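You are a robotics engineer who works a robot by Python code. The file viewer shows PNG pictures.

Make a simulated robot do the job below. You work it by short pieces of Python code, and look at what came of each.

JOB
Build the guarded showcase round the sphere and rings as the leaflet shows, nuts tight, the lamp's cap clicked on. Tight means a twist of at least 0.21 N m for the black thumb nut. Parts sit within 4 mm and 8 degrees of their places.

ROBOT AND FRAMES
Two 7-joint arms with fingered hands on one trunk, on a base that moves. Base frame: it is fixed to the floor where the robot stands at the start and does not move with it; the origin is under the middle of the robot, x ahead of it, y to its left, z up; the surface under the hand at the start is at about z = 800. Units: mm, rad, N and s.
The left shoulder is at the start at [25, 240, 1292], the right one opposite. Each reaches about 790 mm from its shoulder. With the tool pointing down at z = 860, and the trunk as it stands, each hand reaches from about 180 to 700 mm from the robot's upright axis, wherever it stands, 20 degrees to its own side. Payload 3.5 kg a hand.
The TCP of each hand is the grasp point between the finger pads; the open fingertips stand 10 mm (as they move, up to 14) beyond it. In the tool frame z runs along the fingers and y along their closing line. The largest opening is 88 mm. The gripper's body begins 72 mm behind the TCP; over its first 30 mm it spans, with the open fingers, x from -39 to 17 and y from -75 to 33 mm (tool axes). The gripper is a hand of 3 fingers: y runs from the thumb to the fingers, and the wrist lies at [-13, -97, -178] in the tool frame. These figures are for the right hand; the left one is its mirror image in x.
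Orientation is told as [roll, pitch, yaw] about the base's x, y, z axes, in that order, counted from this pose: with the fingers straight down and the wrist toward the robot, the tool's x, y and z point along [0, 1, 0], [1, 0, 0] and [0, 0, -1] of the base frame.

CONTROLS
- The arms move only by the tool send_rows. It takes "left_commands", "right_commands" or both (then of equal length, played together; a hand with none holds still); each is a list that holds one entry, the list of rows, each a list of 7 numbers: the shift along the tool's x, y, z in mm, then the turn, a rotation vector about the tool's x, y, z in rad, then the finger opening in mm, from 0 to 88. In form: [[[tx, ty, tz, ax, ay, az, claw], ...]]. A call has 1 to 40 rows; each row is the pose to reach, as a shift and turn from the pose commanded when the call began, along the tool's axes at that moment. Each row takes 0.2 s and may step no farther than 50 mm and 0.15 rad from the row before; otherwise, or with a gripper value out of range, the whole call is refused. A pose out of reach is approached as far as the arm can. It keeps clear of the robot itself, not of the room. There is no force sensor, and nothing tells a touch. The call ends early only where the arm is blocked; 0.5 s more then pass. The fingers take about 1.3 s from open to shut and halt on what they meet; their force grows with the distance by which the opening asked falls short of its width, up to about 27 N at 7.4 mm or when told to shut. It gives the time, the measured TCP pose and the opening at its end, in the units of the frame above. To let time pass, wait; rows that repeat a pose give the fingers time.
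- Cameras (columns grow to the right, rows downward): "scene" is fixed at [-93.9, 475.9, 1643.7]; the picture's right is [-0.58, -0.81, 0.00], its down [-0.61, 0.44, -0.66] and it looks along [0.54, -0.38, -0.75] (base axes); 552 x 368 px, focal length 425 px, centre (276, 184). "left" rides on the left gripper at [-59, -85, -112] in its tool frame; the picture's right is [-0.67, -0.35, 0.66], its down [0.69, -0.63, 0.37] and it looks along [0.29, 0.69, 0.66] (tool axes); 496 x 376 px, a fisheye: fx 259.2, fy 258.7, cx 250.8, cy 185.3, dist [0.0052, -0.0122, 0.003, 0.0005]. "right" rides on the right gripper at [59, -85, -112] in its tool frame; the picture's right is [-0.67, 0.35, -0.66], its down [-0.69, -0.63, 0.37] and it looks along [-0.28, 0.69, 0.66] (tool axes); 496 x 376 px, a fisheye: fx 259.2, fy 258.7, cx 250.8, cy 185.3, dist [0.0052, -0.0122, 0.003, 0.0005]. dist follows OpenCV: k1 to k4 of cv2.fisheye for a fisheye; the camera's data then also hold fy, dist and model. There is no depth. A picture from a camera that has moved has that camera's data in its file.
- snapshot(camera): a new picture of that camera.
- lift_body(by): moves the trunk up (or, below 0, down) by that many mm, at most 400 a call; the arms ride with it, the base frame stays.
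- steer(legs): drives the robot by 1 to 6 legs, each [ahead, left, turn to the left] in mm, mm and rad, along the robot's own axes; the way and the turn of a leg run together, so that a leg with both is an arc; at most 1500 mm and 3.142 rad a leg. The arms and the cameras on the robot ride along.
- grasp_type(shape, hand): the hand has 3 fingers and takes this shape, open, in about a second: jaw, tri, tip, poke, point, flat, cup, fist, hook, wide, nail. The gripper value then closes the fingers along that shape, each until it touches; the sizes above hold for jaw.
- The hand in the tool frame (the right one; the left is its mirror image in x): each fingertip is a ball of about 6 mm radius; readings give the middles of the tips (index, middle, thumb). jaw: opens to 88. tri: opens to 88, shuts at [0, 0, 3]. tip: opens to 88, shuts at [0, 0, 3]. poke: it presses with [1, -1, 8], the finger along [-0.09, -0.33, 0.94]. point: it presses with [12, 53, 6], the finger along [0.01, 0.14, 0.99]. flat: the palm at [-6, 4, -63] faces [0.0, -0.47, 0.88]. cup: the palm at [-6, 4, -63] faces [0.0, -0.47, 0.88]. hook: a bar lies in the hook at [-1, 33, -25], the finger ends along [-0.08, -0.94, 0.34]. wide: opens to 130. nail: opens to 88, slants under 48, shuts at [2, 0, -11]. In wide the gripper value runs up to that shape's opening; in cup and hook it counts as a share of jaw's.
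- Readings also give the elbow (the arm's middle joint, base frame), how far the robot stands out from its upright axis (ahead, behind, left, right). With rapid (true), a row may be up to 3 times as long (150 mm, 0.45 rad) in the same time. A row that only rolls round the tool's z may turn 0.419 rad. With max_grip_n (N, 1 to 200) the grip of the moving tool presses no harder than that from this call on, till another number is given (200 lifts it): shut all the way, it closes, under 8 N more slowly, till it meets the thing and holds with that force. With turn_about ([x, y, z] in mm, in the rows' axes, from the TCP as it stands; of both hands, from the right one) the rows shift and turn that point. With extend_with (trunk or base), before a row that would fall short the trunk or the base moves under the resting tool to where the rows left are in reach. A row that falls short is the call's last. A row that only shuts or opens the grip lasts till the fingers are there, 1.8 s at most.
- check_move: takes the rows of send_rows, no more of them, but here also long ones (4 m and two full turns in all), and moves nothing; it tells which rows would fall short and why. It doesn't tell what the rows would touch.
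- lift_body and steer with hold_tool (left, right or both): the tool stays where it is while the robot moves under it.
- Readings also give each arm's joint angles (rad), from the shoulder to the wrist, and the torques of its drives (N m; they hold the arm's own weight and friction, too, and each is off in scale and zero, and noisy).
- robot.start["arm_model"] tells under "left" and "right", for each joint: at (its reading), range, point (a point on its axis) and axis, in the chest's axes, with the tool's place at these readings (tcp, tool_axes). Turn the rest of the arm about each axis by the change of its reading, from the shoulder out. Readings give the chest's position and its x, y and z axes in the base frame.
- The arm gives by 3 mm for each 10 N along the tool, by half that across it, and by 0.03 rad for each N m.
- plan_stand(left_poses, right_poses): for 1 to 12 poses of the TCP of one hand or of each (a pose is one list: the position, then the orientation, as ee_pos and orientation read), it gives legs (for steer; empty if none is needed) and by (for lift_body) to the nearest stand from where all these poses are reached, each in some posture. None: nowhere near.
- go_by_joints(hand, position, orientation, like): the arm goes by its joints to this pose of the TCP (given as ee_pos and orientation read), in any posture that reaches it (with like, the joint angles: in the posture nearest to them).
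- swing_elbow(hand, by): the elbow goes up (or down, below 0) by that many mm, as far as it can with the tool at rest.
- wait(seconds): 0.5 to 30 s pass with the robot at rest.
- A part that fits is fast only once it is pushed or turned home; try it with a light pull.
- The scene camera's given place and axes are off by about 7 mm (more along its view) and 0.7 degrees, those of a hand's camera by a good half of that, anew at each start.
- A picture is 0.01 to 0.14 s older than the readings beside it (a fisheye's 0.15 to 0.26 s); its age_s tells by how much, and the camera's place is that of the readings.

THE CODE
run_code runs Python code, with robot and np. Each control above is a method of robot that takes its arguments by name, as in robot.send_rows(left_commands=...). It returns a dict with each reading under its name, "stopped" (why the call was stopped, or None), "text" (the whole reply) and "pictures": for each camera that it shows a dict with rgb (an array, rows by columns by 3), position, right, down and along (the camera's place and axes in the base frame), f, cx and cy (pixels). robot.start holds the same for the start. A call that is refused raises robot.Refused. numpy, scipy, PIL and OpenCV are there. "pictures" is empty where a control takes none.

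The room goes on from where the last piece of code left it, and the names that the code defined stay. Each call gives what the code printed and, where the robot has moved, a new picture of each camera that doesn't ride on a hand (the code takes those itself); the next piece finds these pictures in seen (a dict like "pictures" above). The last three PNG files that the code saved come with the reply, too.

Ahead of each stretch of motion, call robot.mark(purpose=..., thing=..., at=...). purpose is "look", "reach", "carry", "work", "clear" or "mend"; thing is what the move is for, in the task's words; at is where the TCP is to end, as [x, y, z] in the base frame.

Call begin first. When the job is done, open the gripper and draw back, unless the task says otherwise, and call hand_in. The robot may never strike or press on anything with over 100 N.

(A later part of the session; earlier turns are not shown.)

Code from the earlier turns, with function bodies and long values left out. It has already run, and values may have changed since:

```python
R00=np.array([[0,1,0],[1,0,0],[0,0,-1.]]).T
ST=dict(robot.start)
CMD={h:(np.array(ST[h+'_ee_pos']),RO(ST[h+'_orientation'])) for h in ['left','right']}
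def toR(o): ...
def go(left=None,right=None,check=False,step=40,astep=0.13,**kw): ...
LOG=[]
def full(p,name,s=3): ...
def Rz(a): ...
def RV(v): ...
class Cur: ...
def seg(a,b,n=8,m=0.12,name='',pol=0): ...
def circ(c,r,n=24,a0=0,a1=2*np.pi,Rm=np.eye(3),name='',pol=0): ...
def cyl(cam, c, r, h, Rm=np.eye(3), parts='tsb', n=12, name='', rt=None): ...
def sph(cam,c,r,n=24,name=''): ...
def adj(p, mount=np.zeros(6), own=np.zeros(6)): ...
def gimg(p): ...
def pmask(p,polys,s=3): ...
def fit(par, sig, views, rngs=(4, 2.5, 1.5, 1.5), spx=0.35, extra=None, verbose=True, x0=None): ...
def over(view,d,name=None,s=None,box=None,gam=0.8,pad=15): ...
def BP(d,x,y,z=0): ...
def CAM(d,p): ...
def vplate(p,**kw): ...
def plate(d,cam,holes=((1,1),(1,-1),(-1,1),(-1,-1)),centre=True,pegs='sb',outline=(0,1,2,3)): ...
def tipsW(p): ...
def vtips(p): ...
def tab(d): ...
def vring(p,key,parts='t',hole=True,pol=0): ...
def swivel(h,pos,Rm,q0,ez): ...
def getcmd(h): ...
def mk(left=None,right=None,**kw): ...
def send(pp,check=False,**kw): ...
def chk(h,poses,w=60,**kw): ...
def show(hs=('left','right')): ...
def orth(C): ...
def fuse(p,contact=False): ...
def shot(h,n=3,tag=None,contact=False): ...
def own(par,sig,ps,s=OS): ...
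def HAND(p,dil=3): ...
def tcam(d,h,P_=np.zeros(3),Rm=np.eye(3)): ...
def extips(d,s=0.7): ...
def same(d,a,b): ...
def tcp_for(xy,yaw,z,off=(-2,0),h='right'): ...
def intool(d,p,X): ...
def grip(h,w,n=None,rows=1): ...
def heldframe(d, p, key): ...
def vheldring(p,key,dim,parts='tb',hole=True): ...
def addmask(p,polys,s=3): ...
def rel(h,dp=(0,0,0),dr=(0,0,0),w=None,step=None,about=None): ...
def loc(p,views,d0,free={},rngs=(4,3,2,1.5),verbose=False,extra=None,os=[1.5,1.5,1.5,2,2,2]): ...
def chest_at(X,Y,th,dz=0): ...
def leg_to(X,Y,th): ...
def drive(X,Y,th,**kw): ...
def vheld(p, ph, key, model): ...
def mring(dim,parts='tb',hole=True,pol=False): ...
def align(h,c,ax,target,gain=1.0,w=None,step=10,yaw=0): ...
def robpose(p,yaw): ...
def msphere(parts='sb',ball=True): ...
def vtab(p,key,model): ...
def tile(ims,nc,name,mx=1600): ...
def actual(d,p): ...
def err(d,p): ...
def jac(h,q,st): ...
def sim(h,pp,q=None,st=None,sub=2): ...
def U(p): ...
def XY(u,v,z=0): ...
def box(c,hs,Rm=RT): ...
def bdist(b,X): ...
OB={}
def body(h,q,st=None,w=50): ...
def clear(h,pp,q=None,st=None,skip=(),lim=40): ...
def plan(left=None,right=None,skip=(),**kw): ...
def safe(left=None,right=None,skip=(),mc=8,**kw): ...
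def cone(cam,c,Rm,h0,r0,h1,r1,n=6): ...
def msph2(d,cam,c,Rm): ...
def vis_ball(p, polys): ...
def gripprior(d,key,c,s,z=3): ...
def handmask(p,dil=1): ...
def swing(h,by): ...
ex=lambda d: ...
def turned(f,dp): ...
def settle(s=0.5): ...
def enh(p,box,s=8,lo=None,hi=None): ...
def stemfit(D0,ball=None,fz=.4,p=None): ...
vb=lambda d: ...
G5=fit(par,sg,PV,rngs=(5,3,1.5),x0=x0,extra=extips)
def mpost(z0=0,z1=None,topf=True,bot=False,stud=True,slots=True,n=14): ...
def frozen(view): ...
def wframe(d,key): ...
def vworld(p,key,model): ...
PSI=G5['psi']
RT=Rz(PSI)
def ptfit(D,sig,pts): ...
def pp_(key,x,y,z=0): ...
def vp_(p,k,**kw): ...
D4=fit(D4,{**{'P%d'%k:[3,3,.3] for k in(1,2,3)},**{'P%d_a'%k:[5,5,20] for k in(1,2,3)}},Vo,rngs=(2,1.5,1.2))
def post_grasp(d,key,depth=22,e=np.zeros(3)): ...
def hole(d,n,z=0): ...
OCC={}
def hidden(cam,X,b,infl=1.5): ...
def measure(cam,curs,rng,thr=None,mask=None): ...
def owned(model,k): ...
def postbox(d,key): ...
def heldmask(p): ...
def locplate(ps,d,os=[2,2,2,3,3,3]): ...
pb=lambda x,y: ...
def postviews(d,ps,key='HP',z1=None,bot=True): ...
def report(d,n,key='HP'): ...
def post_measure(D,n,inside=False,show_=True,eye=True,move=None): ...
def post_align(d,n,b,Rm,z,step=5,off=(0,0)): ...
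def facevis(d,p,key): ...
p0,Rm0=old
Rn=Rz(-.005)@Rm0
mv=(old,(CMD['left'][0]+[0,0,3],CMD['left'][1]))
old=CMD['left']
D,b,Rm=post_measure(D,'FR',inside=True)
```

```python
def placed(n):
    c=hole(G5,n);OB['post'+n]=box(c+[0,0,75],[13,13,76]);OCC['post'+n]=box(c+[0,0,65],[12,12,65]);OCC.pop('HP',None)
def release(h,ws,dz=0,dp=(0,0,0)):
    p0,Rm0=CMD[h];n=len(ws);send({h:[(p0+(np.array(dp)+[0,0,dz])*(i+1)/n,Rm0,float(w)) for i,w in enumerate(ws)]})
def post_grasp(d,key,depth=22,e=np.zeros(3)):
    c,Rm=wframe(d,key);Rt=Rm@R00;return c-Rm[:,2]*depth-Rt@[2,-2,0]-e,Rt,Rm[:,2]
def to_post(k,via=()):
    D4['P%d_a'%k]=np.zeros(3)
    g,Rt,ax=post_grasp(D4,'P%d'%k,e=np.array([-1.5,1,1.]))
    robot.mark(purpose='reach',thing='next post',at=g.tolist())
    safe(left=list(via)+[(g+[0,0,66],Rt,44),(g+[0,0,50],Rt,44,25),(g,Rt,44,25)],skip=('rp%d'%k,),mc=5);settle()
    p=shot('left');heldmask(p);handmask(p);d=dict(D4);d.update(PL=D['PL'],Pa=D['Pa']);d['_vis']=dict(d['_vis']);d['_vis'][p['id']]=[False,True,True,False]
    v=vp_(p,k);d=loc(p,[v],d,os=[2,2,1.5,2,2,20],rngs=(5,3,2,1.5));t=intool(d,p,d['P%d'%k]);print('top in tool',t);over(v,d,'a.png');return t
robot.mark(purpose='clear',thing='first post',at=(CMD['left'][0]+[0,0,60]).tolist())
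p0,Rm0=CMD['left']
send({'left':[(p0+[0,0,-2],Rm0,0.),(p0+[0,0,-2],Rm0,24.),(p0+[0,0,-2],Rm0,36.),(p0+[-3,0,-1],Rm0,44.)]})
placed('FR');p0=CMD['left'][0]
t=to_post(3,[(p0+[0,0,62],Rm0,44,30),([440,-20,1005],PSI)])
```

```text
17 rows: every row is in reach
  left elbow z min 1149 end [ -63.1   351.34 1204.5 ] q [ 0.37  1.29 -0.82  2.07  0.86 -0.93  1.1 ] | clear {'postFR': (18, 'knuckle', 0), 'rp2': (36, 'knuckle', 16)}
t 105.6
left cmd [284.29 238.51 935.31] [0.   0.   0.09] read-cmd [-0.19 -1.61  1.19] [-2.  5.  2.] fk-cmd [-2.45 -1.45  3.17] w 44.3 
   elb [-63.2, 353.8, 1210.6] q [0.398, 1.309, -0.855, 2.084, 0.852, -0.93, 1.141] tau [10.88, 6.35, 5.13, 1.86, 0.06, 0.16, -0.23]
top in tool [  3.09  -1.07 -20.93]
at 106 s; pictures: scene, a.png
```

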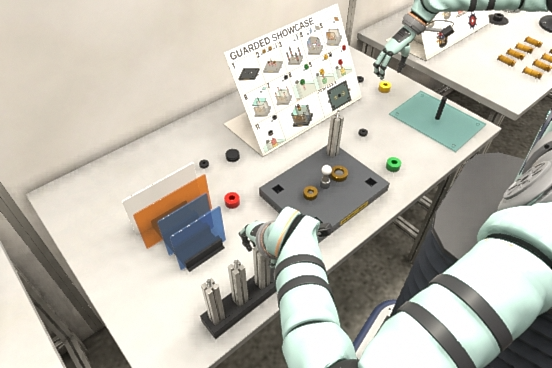

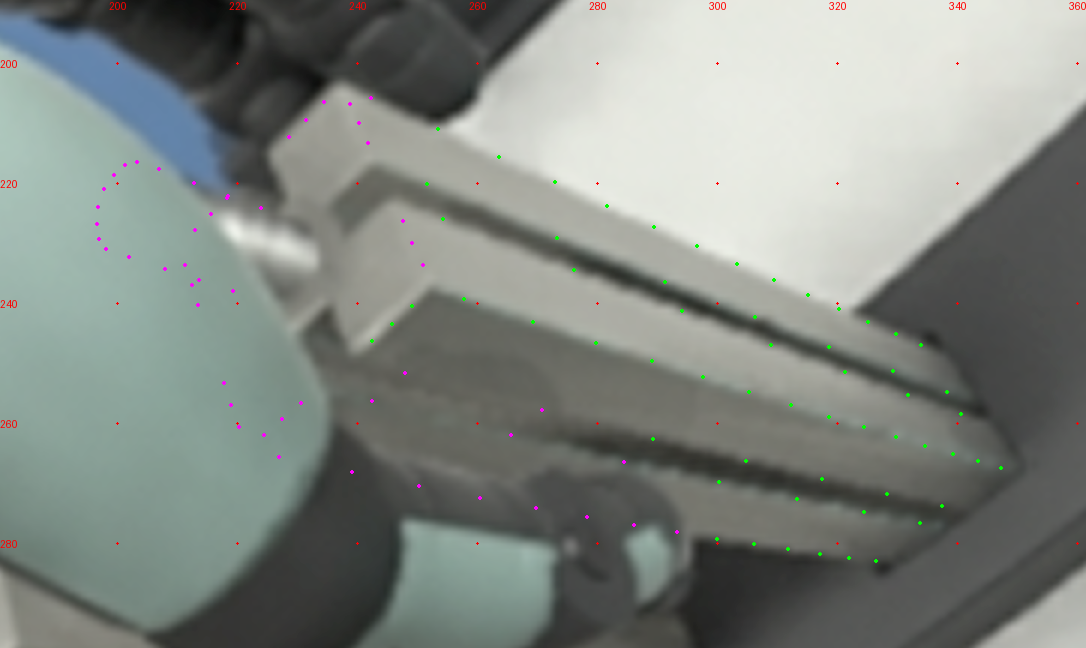

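```python
def carry_post(k,n,t,via):
    p0,Rm0=CMD['left'];dx=np.clip(t[0]-2,-2,2)
    send({'left':[(p0+Rm0@[dx,0,0],Rm0,34.)]},max_grip_n=18);grip('left',0,18)
    p0,Rm0=CMD['left'];hp=hole(G5,n);del OB['rp%d'%k]
    g=tcp_for(hp[:2],PSI,974,off=(-1.5,-4),h='left')
    robot.mark(purpose='carry',thing='post',at=[g[0],g[1],937])
    safe(left=[(p0+[0,0,30],Rm0,0,15)]+[(v,PSI) for v in via]+[(g,PSI,0,30)],mc=5);settle()
def first_measure(D,n):
    # coarse search over the post's turn in the fingers, then the fine fit
    pl=shot('left',4);heldmask(pl);pr=shot('right',4);handmask(pr);ps=[pl,pr]
    d=dict(D);d['HP']=pl['P']+pl['Rm']@[1.5,-4.5,-19.5];d['HP_a']=np.zeros(3);OCC['HP']=postbox(d,'HP');d=locplate(ps,d)
    best=None
    for a in[(0,0,0),(0,0,-70),(0,0,70),(25,0,0),(-25,0,0),(0,25,0),(0,-25,0)]:
        e=dict(d);e['HP_a']=np.array(a,float);V=postviews(e,ps);e=fit(e,dict(HP=4,HP_a=[40,40,80]),V,rngs=(5,3,1.5),verbose=False);sc=0
        for v in V:
            cam,cs=v(e);M=measure(cam,cs,1.2,mask=LOG[cam['id']].get('mask'));r=((M['uv']-M['q'])*M['n']).sum(1)[M['ok']];sc+=np.exp(-(r/.4)**2).sum()
        if best is None or sc>best[0]:best=(sc,e)
        if sc>140:break
    print('score',round(best[0]));return post_measure(best[1],n)
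carry_post(3,'NR',t,[[310,190,985],[335,90,988],[345,-30,985]])
D,b,Rm=first_measure(D,'NR')
```

```text
grip left 18.6 [[-5.0, 13.1, 3.0], [10.6, 12.3, 2.7], [0.1, -18.1, 2.9]]
15 rows: every row is in reach
  left elbow z min 1095 end [ 172.19  114.99 1095.73] q [ 0.87  0.13 -1.19  1.82  0.92 -2.08  1.99] | clear {'rp2': (38, 'knuckle', 0)}
t 111.4
left cmd [ 362.04 -155.1   974.  ] [0.   0.   0.09] read-cmd [0.56 1.3  0.1 ] [-3. -1. -5.] fk-cmd [-0.76  0.36  2.09] w 13.5 
   elb [172.9, 118.0, 1095.4] q [0.866, 0.14, -1.185, 1.84, 0.929, -2.086, 1.991] tau [15.11, -1.42, 5.19, 4.04, -0.14, -0.15, -0.17]
score 132
edges [(97, 0.1), (51, 0.08)] err [-0.19  1.79  1.27] top in tool [  1.5   -3.55 -20.81] w 13.5
foot-hole (u,v,z) [ 0.35 -1.52 12.19] tilt (u,v) [ 1. 22.] yaw -21 top [ 358.22 -152.04  996.08]
at 112 s; pictures: scene, a.png
```

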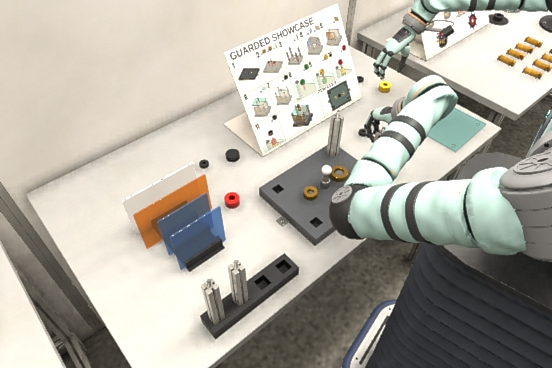

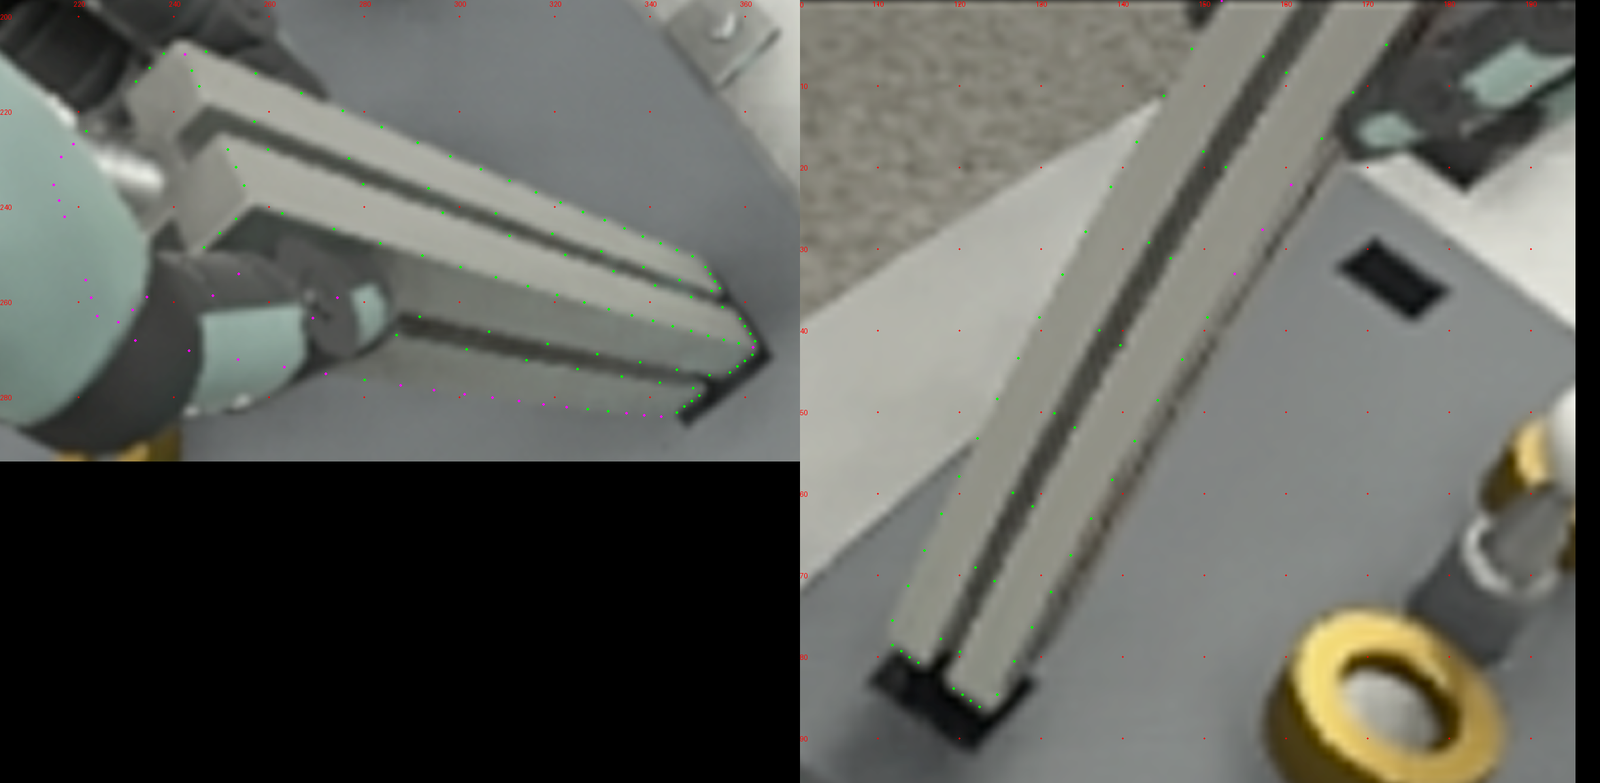

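```python
mv=post_align(D,'NR',b,Rm,1.8)
D,b,Rm=post_measure(D,'NR',move=mv)
```

```text
t 113.1
left cmd [ 361.74 -156.47  963.58] [ 0.02 -0.    0.11] read-cmd [-1.04 -0.33  1.02] [-2. -3. -3.] fk-cmd [-1.71 -0.23  1.74] w 13.5 
   elb [171.8, 109.9, 1092.6] q [0.853, 0.117, -1.206, 1.806, 0.904, -2.101, 2.014] tau [15.81, -1.6, 4.96, 3.95, -0.2, -0.12, -0.22]
edges [(97, 0.13), (55, 0.11)] err [-0.74  0.98  1.09] top in tool [  1.6   -3.45 -21.04] w 13.6
foot-hole (u,v,z) [ 0.01 -0.95  1.81] tilt (u,v) [-4.  2.] yaw 0 top [ 357.42 -154.64  985.74]
at 114 s; pictures: scene, a.png
```

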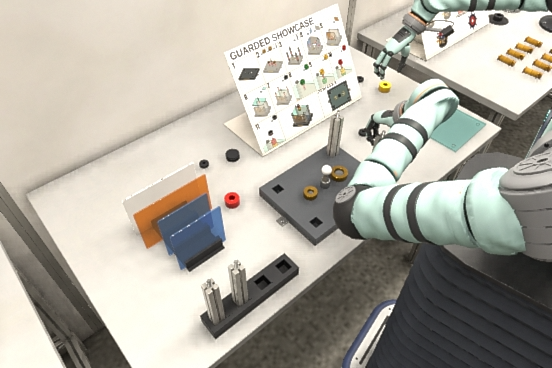

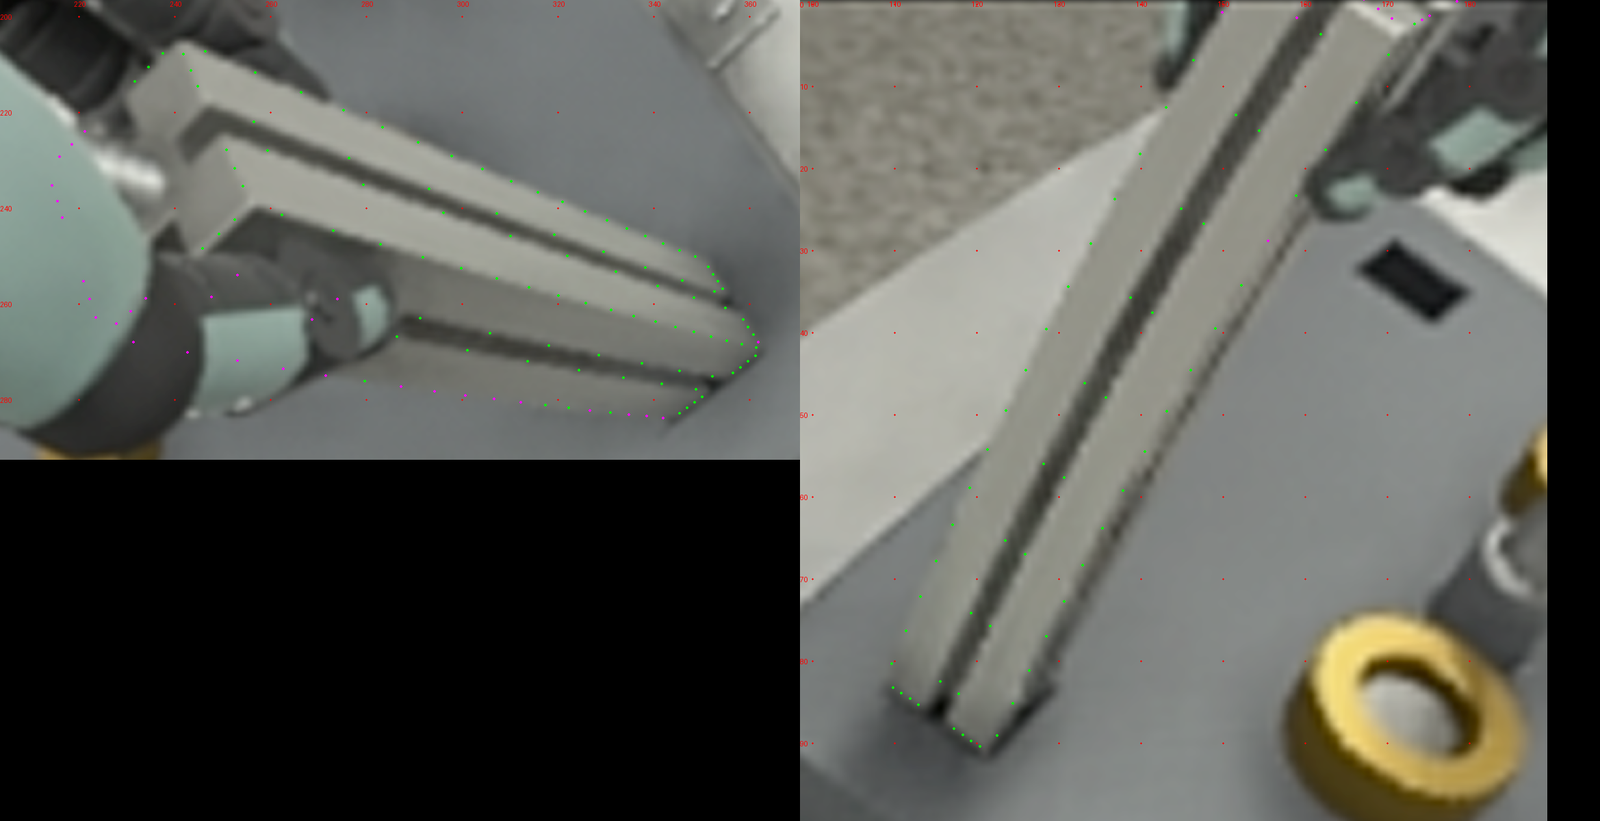

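```python
def post_enter(D,n,b,gain=.8):
    o=RT.T@(b-hole(D,n));old=CMD['left'];p0,Rm0=old;c=-gain*o*[1,1,0]
    send({'left':[(p0+RT@(c+[0,0,-.3*o[2]]),Rm0,0.),(p0+RT@(c+[0,0,-o[2]]),Rm0,0.),(p0+RT@(c+[0,0,-o[2]-2.8]),Rm0,0.)]});settle();show(['left'])
    return post_measure(D,n,move=(old,CMD['left']),inside=True)
def post_seat(D,n,b,Rm):
    o=RT.T@(b-hole(D,n));t=-Rm[:,2]*130;old=CMD['left']
    go(left=[rel('left',[t[0]*.7,t[1]*.7,-24.8-o[2]-3],step=7)]);settle()
    return post_measure(D,n,move=(old,(CMD['left'][0]+[0,0,3],CMD['left'][1])),inside=True)
D,b,Rm=post_enter(D,'NR',b)
if b[2]-D['B'][2]<-1.9: D,b,Rm=post_seat(D,'NR',b,Rm)
```

```text
t 115.1
left cmd [ 361.66 -155.71  958.97] [ 0.02 -0.    0.11] read-cmd [0.34 0.01 1.53] [-4. -4. -5.] fk-cmd [-0.72 -1.09  4.16] w 13.8 
   elb [170.1, 112.1, 1092.5] q [0.852, 0.12, -1.21, 1.801, 0.892, -2.084, 2.009] tau [12.9, -0.77, 3.25, 2.5, 0.13, -0.03, -0.29]
edges [(78, 0.1), (58, 0.12)] err [-0.86  0.54  2.21] top in tool [  2.59  -3.25 -21.15] w 13.8
foot-hole (u,v,z) [ 1.21  0.99 -1.55] tilt (u,v) [-12.  -2.] yaw 73 top [ 357.24 -153.38  982.36]
at 115 s; pictures: scene, a.png
```

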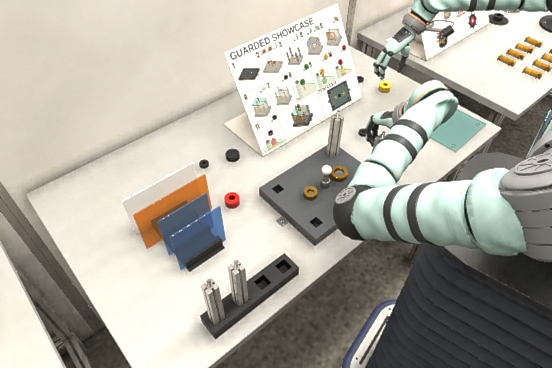

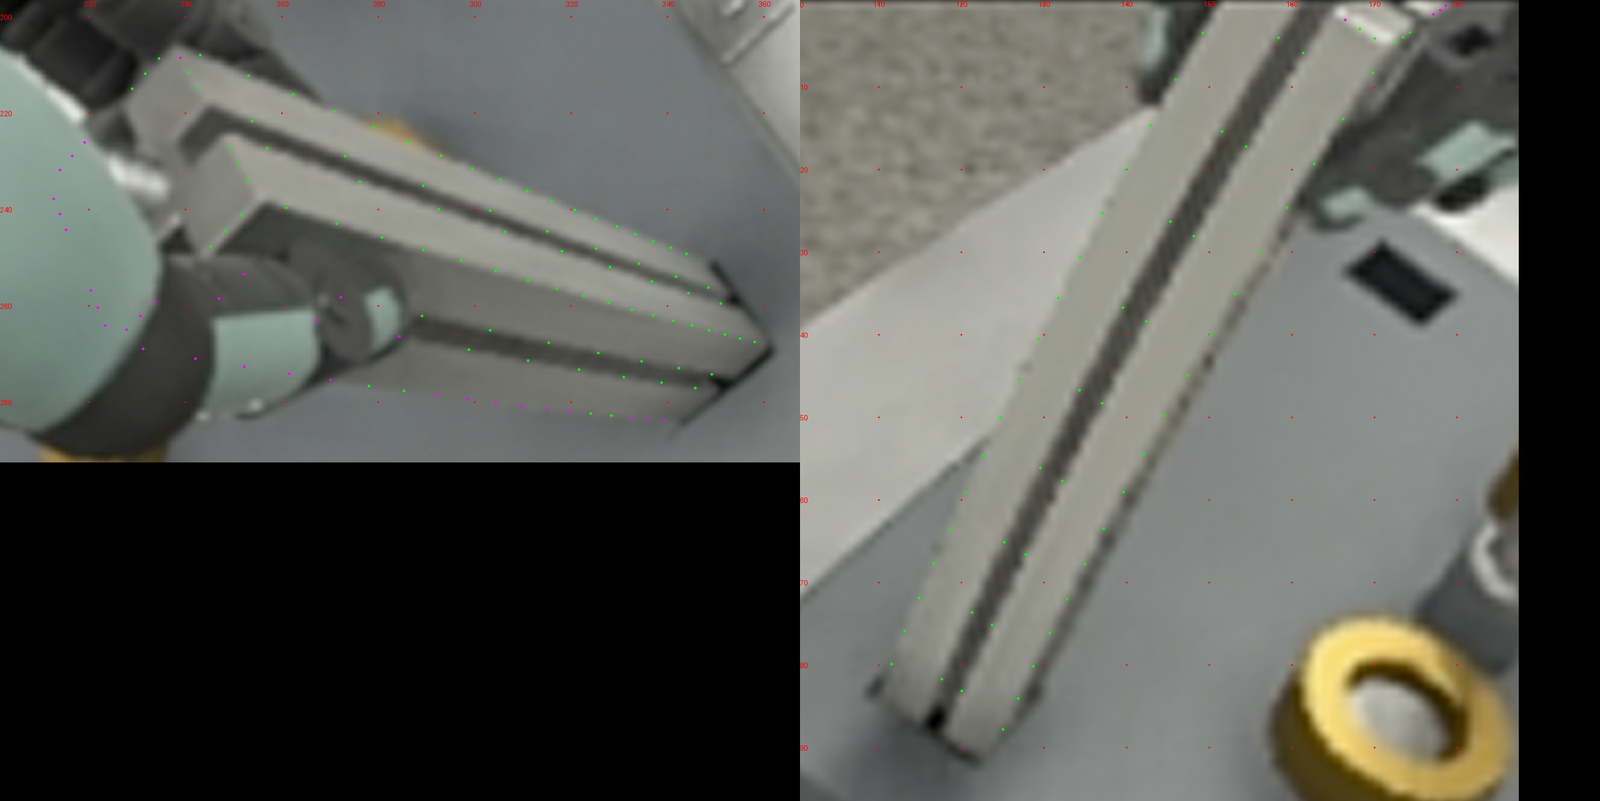

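```python
import inspect
robot.mark(purpose='mend',thing='post, caught on the socket rim',at=(CMD['left'][0]+[0,0,3.5]).tolist())
old=CMD['left']
go(left=[rel('left',[0,0,3.5],step=4)]);settle()
D,b,Rm=post_measure(D,'NR',move=((old[0]+[0,0,1],old[1]),CMD['left']))
```

```text
t 115.8
left cmd [ 361.66 -155.71  962.47] [ 0.02 -0.    0.11] read-cmd [-0.16 -1.49  0.63] [-3. -0. -3.] fk-cmd [-1.8  -0.35  3.08] w 13.8 
   elb [170.4, 112.0, 1090.7] q [0.85, 0.117, -1.206, 1.806, 0.897, -2.096, 2.011] tau [15.42, -1.47, 4.9, 3.7, -0.23, -0.09, -0.21]
edges [(54, 0.12), (58, 0.31)] err [-0.95  0.09 -0.07] top in tool [  0.64  -4.33 -21.71] w 14.0
foot-hole (u,v,z) [-3.87  1.29  0.22] tilt (u,v) [ 13. -20.] yaw 227 top [ 356.29 -155.92  984.1 ]
at 116 s; pictures: scene, a.png
```

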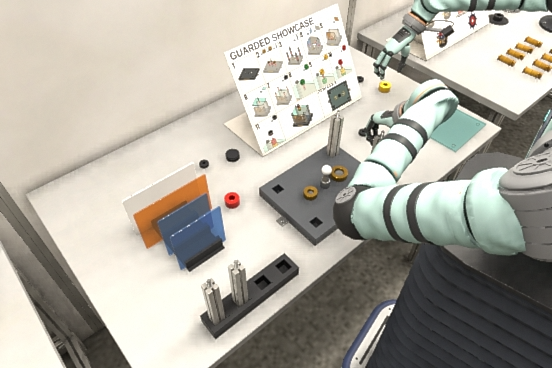

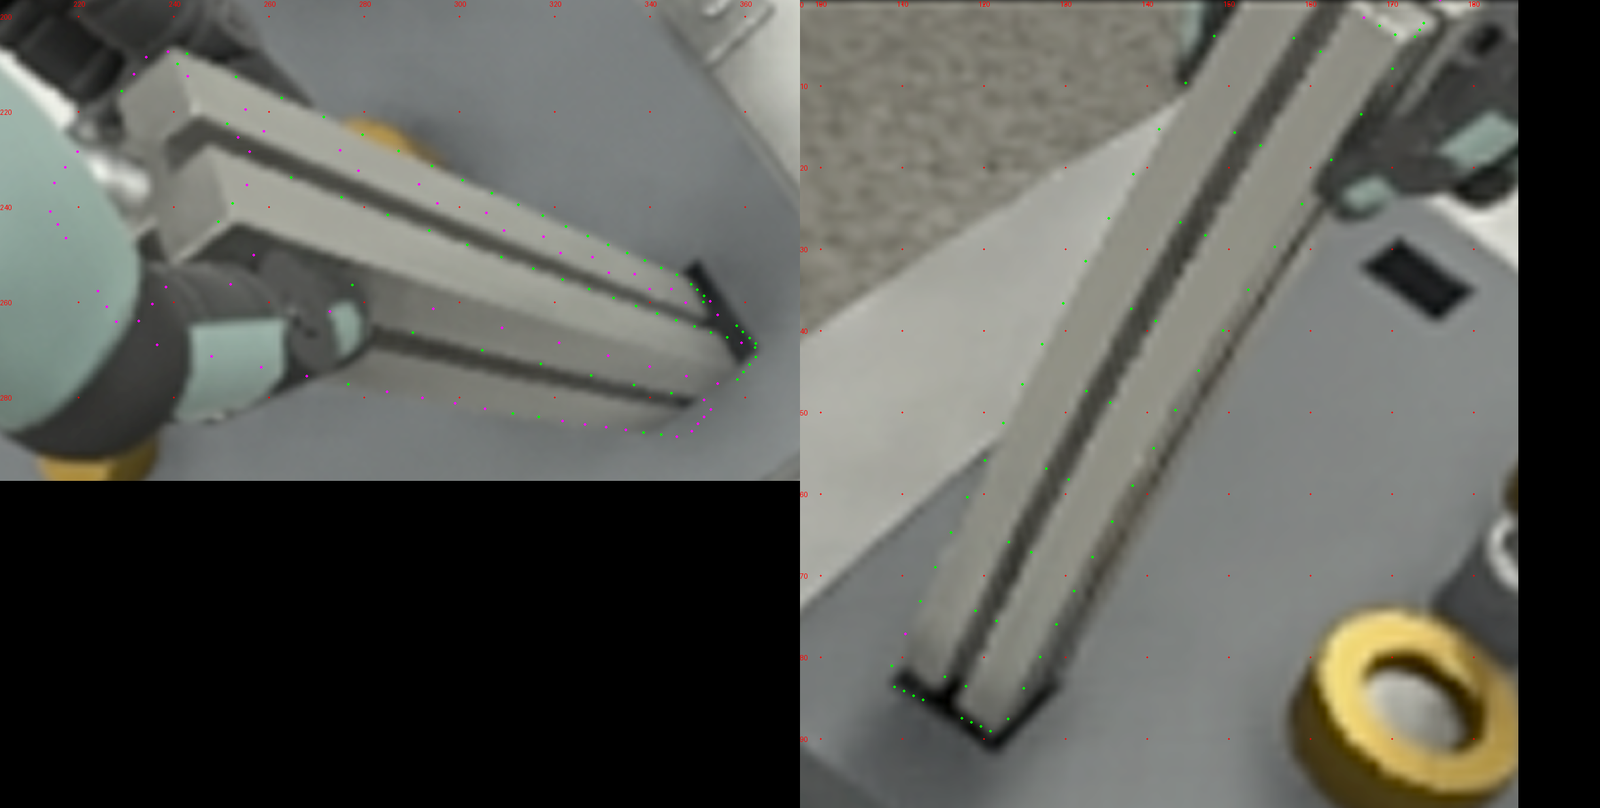

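```python
D,b,Rm=first_measure(D,'NR')
```

```text
score 135
edges [(96, 0.1), (83, 0.15)] err [-0.63  0.33  0.49] top in tool [  3.6   -2.49 -20.71] w 14.0
foot-hole (u,v,z) [-1.42  4.52 -0.16] tilt (u,v) [ 12. -20.] yaw -62 top [ 358.17 -152.47  983.73]
at 116 s; pictures: a.png
```

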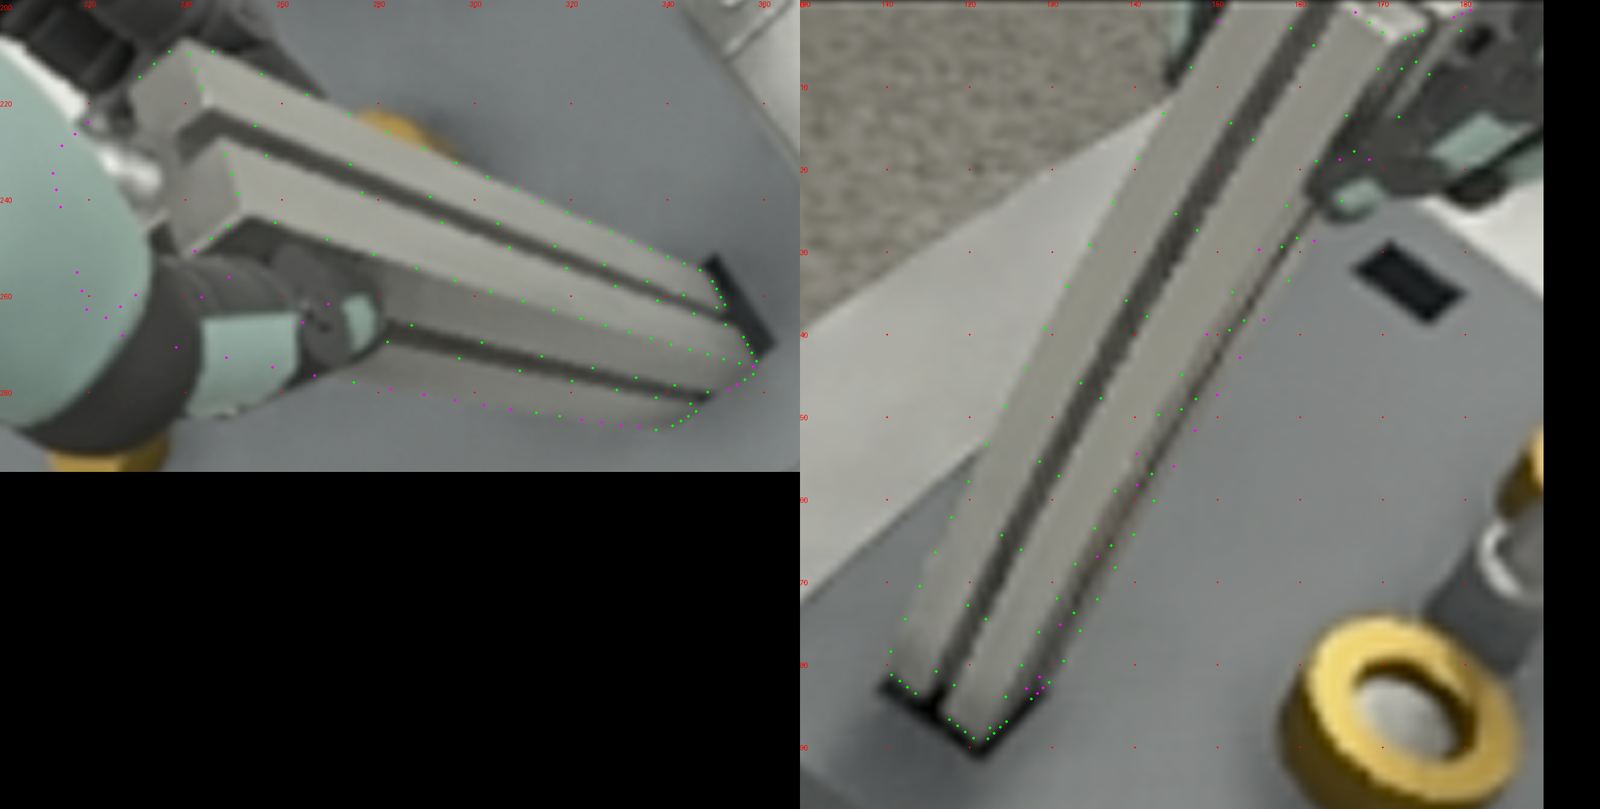

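```python
robot.mark(purpose='mend',thing='post',at=CMD['left'][0].tolist())
old=CMD['left']
a=align('left',b,Rm[:,2],hole(D,'NR',1.5)+RT@[0,0.5,0],yaw=-D['HP_a'][2]/1000,step=4)
go(left=[rel('left',[0,0,1.5],step=4),a]);settle()
D,b,Rm=first_measure(D,'NR')
```

```text
t 117.4
left cmd [ 361.95 -156.81  964.29] [ 0.   -0.01  0.17] read-cmd [-0.25  0.11  0.41] [-1.  1. -4.] fk-cmd [-1.61  0.47  2.94] w 14.1 
   elb [164.3, 103.9, 1085.1] q [0.827, 0.096, -1.189, 1.801, 0.888, -2.147, 2.072] tau [14.77, -1.86, 4.44, 4.49, -0.28, -0.15, -0.27]
score 117
edges [(91, 0.1), (60, 0.11)] err [-0.97  1.27  1.11] top in tool [  2.58  -2.78 -21.08] w 14.1
foot-hole (u,v,z) [-1.42  0.98  2.53] tilt (u,v) [ 8. -3.] yaw 44 top [ 357.66 -153.46  986.46]
at 118 s; pictures: scene, a.png
```

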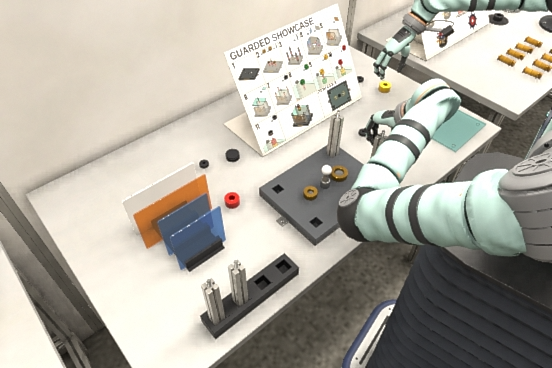

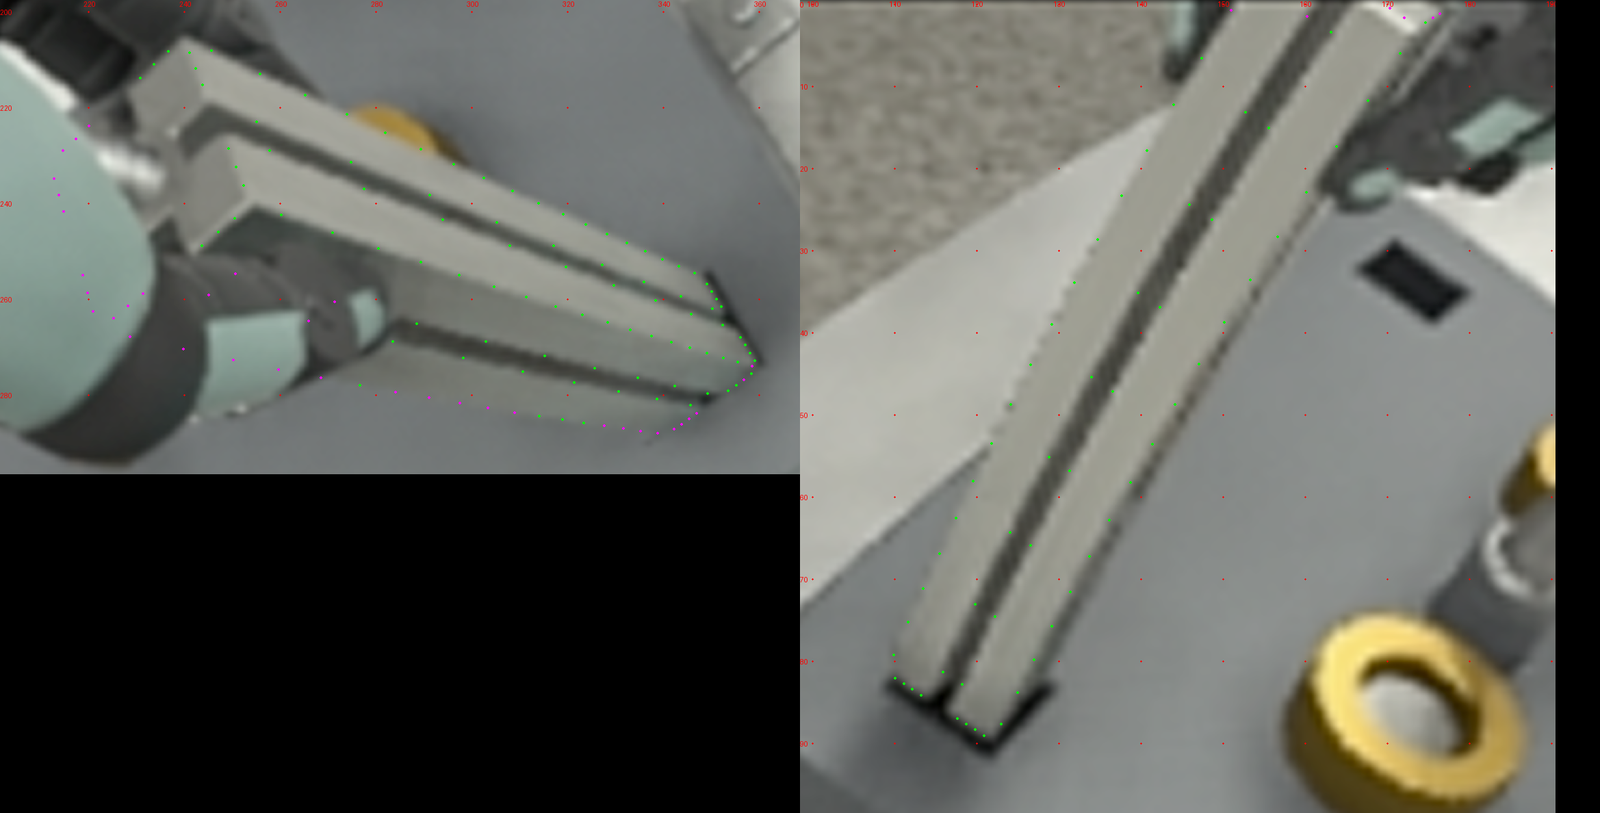

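```python
D,b,Rm=post_measure(D,'NR',show_=False)
mv=post_align(D,'NR',b,Rm,1.4,step=4,off=(-0.2,0.1))
D,b,Rm=post_measure(D,'NR',move=mv)
```

```text
edges [(93, 0.1), (60, 0.11)] err [-0.98  1.26  1.11] top in tool [  2.59  -2.77 -21.08] w 14.1
foot-hole (u,v,z) [-1.37  1.    2.53] tilt (u,v) [ 7. -3.] yaw 44 top [ 357.66 -153.46  986.45]
t 118.5
left cmd [ 362.01 -157.52  963.2 ] [-0.   -0.02  0.13] read-cmd [0.09 0.82 1.1 ] [ 2.  2. -0.] fk-cmd [-1.84  0.71  3.04] w 14.1 
   elb [169.8, 110.5, 1092.7] q [0.852, 0.12, -1.218, 1.812, 0.881, -2.093, 2.047] tau [15.93, -1.6, 5.07, 3.62, -0.13, -0.11, -0.25]
edges [(99, 0.12), (56, 0.13)] err [-1.01  1.25  1.27] top in tool [  2.28  -3.78 -21.1 ] w 14.1
foot-hole (u,v,z) [ 1.41 -1.09  1.61] tilt (u,v) [-18.   4.] yaw 28 top [ 356.64 -154.52  985.51]
at 119 s; pictures: scene, a.png
```

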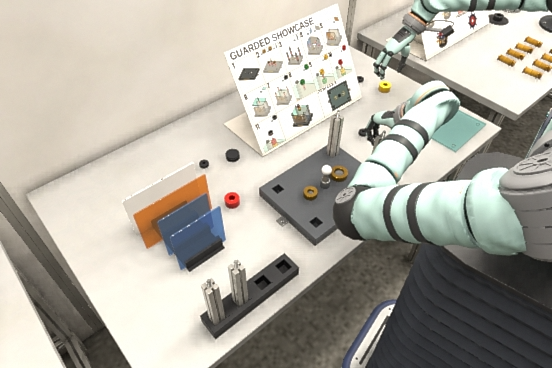

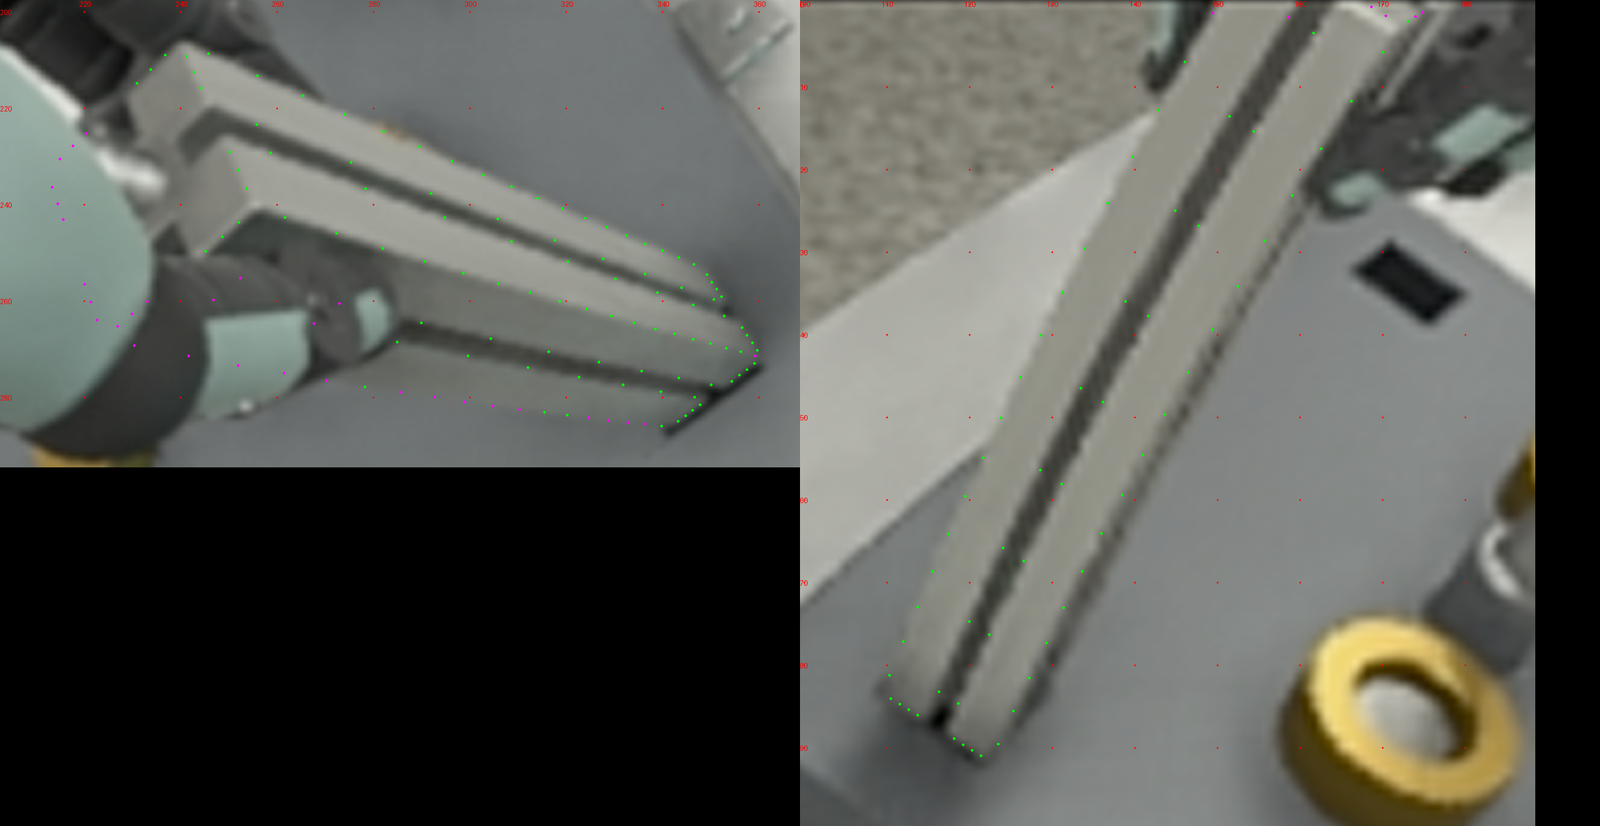

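```python
print(ST['left_fingertips'])
settle(1.0)
print(ST['left_fingertips'])
D,b,Rm=post_measure(D,'NR',show_=False)
```

```text
[[-4.0, 11.0, 2.5], [9.4, 12.0, 3.3], [0.3, -17.5, 2.2]]
[[-4.0, 11.0, 2.5], [9.4, 12.0, 3.3], [0.3, -17.5, 2.2]]
edges [(95, 0.11), (58, 0.13)] err [-0.93  1.39  1.19] top in tool [  2.14  -3.8  -21.02] w 14.1
foot-hole (u,v,z) [ 1.41 -0.59  1.44] tilt (u,v) [-17.   1.] yaw 28 top [ 356.71 -154.53  985.35]
at 120 s; pictures: scene
```

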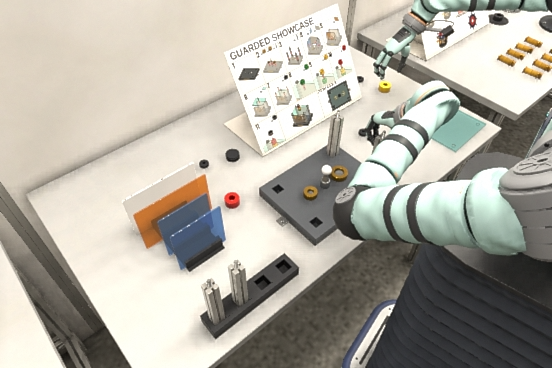

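```python
old=CMD['left']
go(left=[rel('left',RT@[-1.0,0.5,-0.6],[0,0,-0.022],step=4,about=b)]);settle()
D,b,Rm=post_measure(D,'NR',move=(old,CMD['left']))
```

```text
t 120.6
left cmd [ 360.9  -157.17  962.6 ] [-0.   -0.02  0.11] read-cmd [-0.4   1.17 -0.1 ] [ 3.  2. -1.] fk-cmd [-2.78  1.58  1.77] w 14.1 
   elb [170.0, 114.2, 1093.1] q [0.853, 0.133, -1.225, 1.822, 0.88, -2.072, 2.025] tau [15.79, -1.97, 4.93, 3.99, -0.18, -0.14, -0.27]
edges [(89, 0.13), (57, 0.12)] err [-1.19  1.82  0.64] top in tool [  2.08  -3.96 -21.21] w 14.1
foot-hole (u,v,z) [0.04 0.51 0.5 ] tilt (u,v) [-17.  -0.] yaw 8 top [ 355.26 -153.74  984.4 ]
at 121 s; pictures: scene, a.png
```

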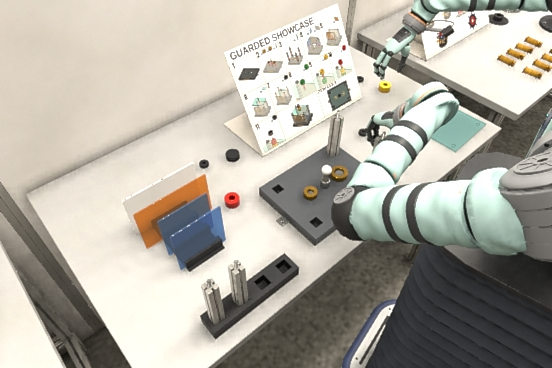

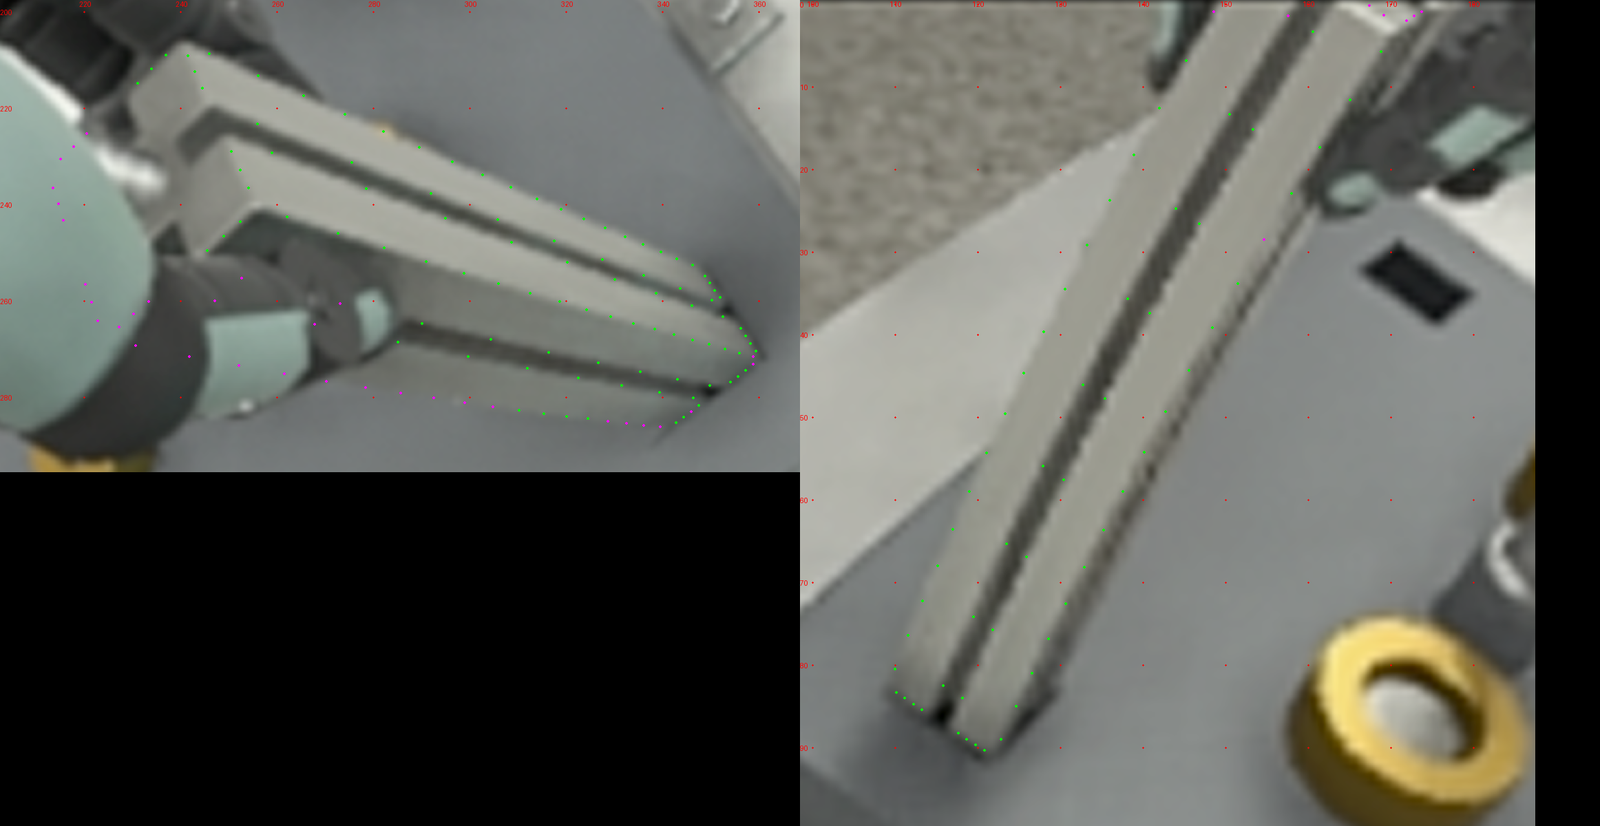

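```python
robot.mark(purpose='carry',thing='post',at=(CMD['left'][0]-[0,0,25]).tolist())
old=CMD['left'];p0,Rm0=old
send({'left':[(p0+RT@[0,-0.25,-1.2],Rm0,0.),(p0+RT@[0.1,-0.3,-3.6],Rm0,0.)]});settle();show(['left'])
D,b,Rm=post_measure(D,'NR',move=(old,CMD['left']),inside=True)
```

```text
t 122.2
left cmd [ 361.03 -157.46  959.  ] [-0.   -0.02  0.11] read-cmd [ 0.97 -0.34 -0.1 ] [ 3.  2. -1.] fk-cmd [-1.99 -0.3   2.22] w 13.9 
   elb [169.2, 114.8, 1091.2] q [0.853, 0.129, -1.232, 1.81, 0.867, -2.054, 2.021] tau [15.7, -2.05, 4.92, 3.69, -0.17, -0.15, -0.2]
edges [(83, 0.08), (56, 0.1)] err [-1.49  0.19 -0.9 ] top in tool [  2.65  -3.5  -20.62] w 13.9
foot-hole (u,v,z) [ 0.36  0.19 -5.21] tilt (u,v) [-19.  -7.] yaw 16 top [ 355.45 -155.14  978.68]
at 122 s; pictures: scene, a.png
```

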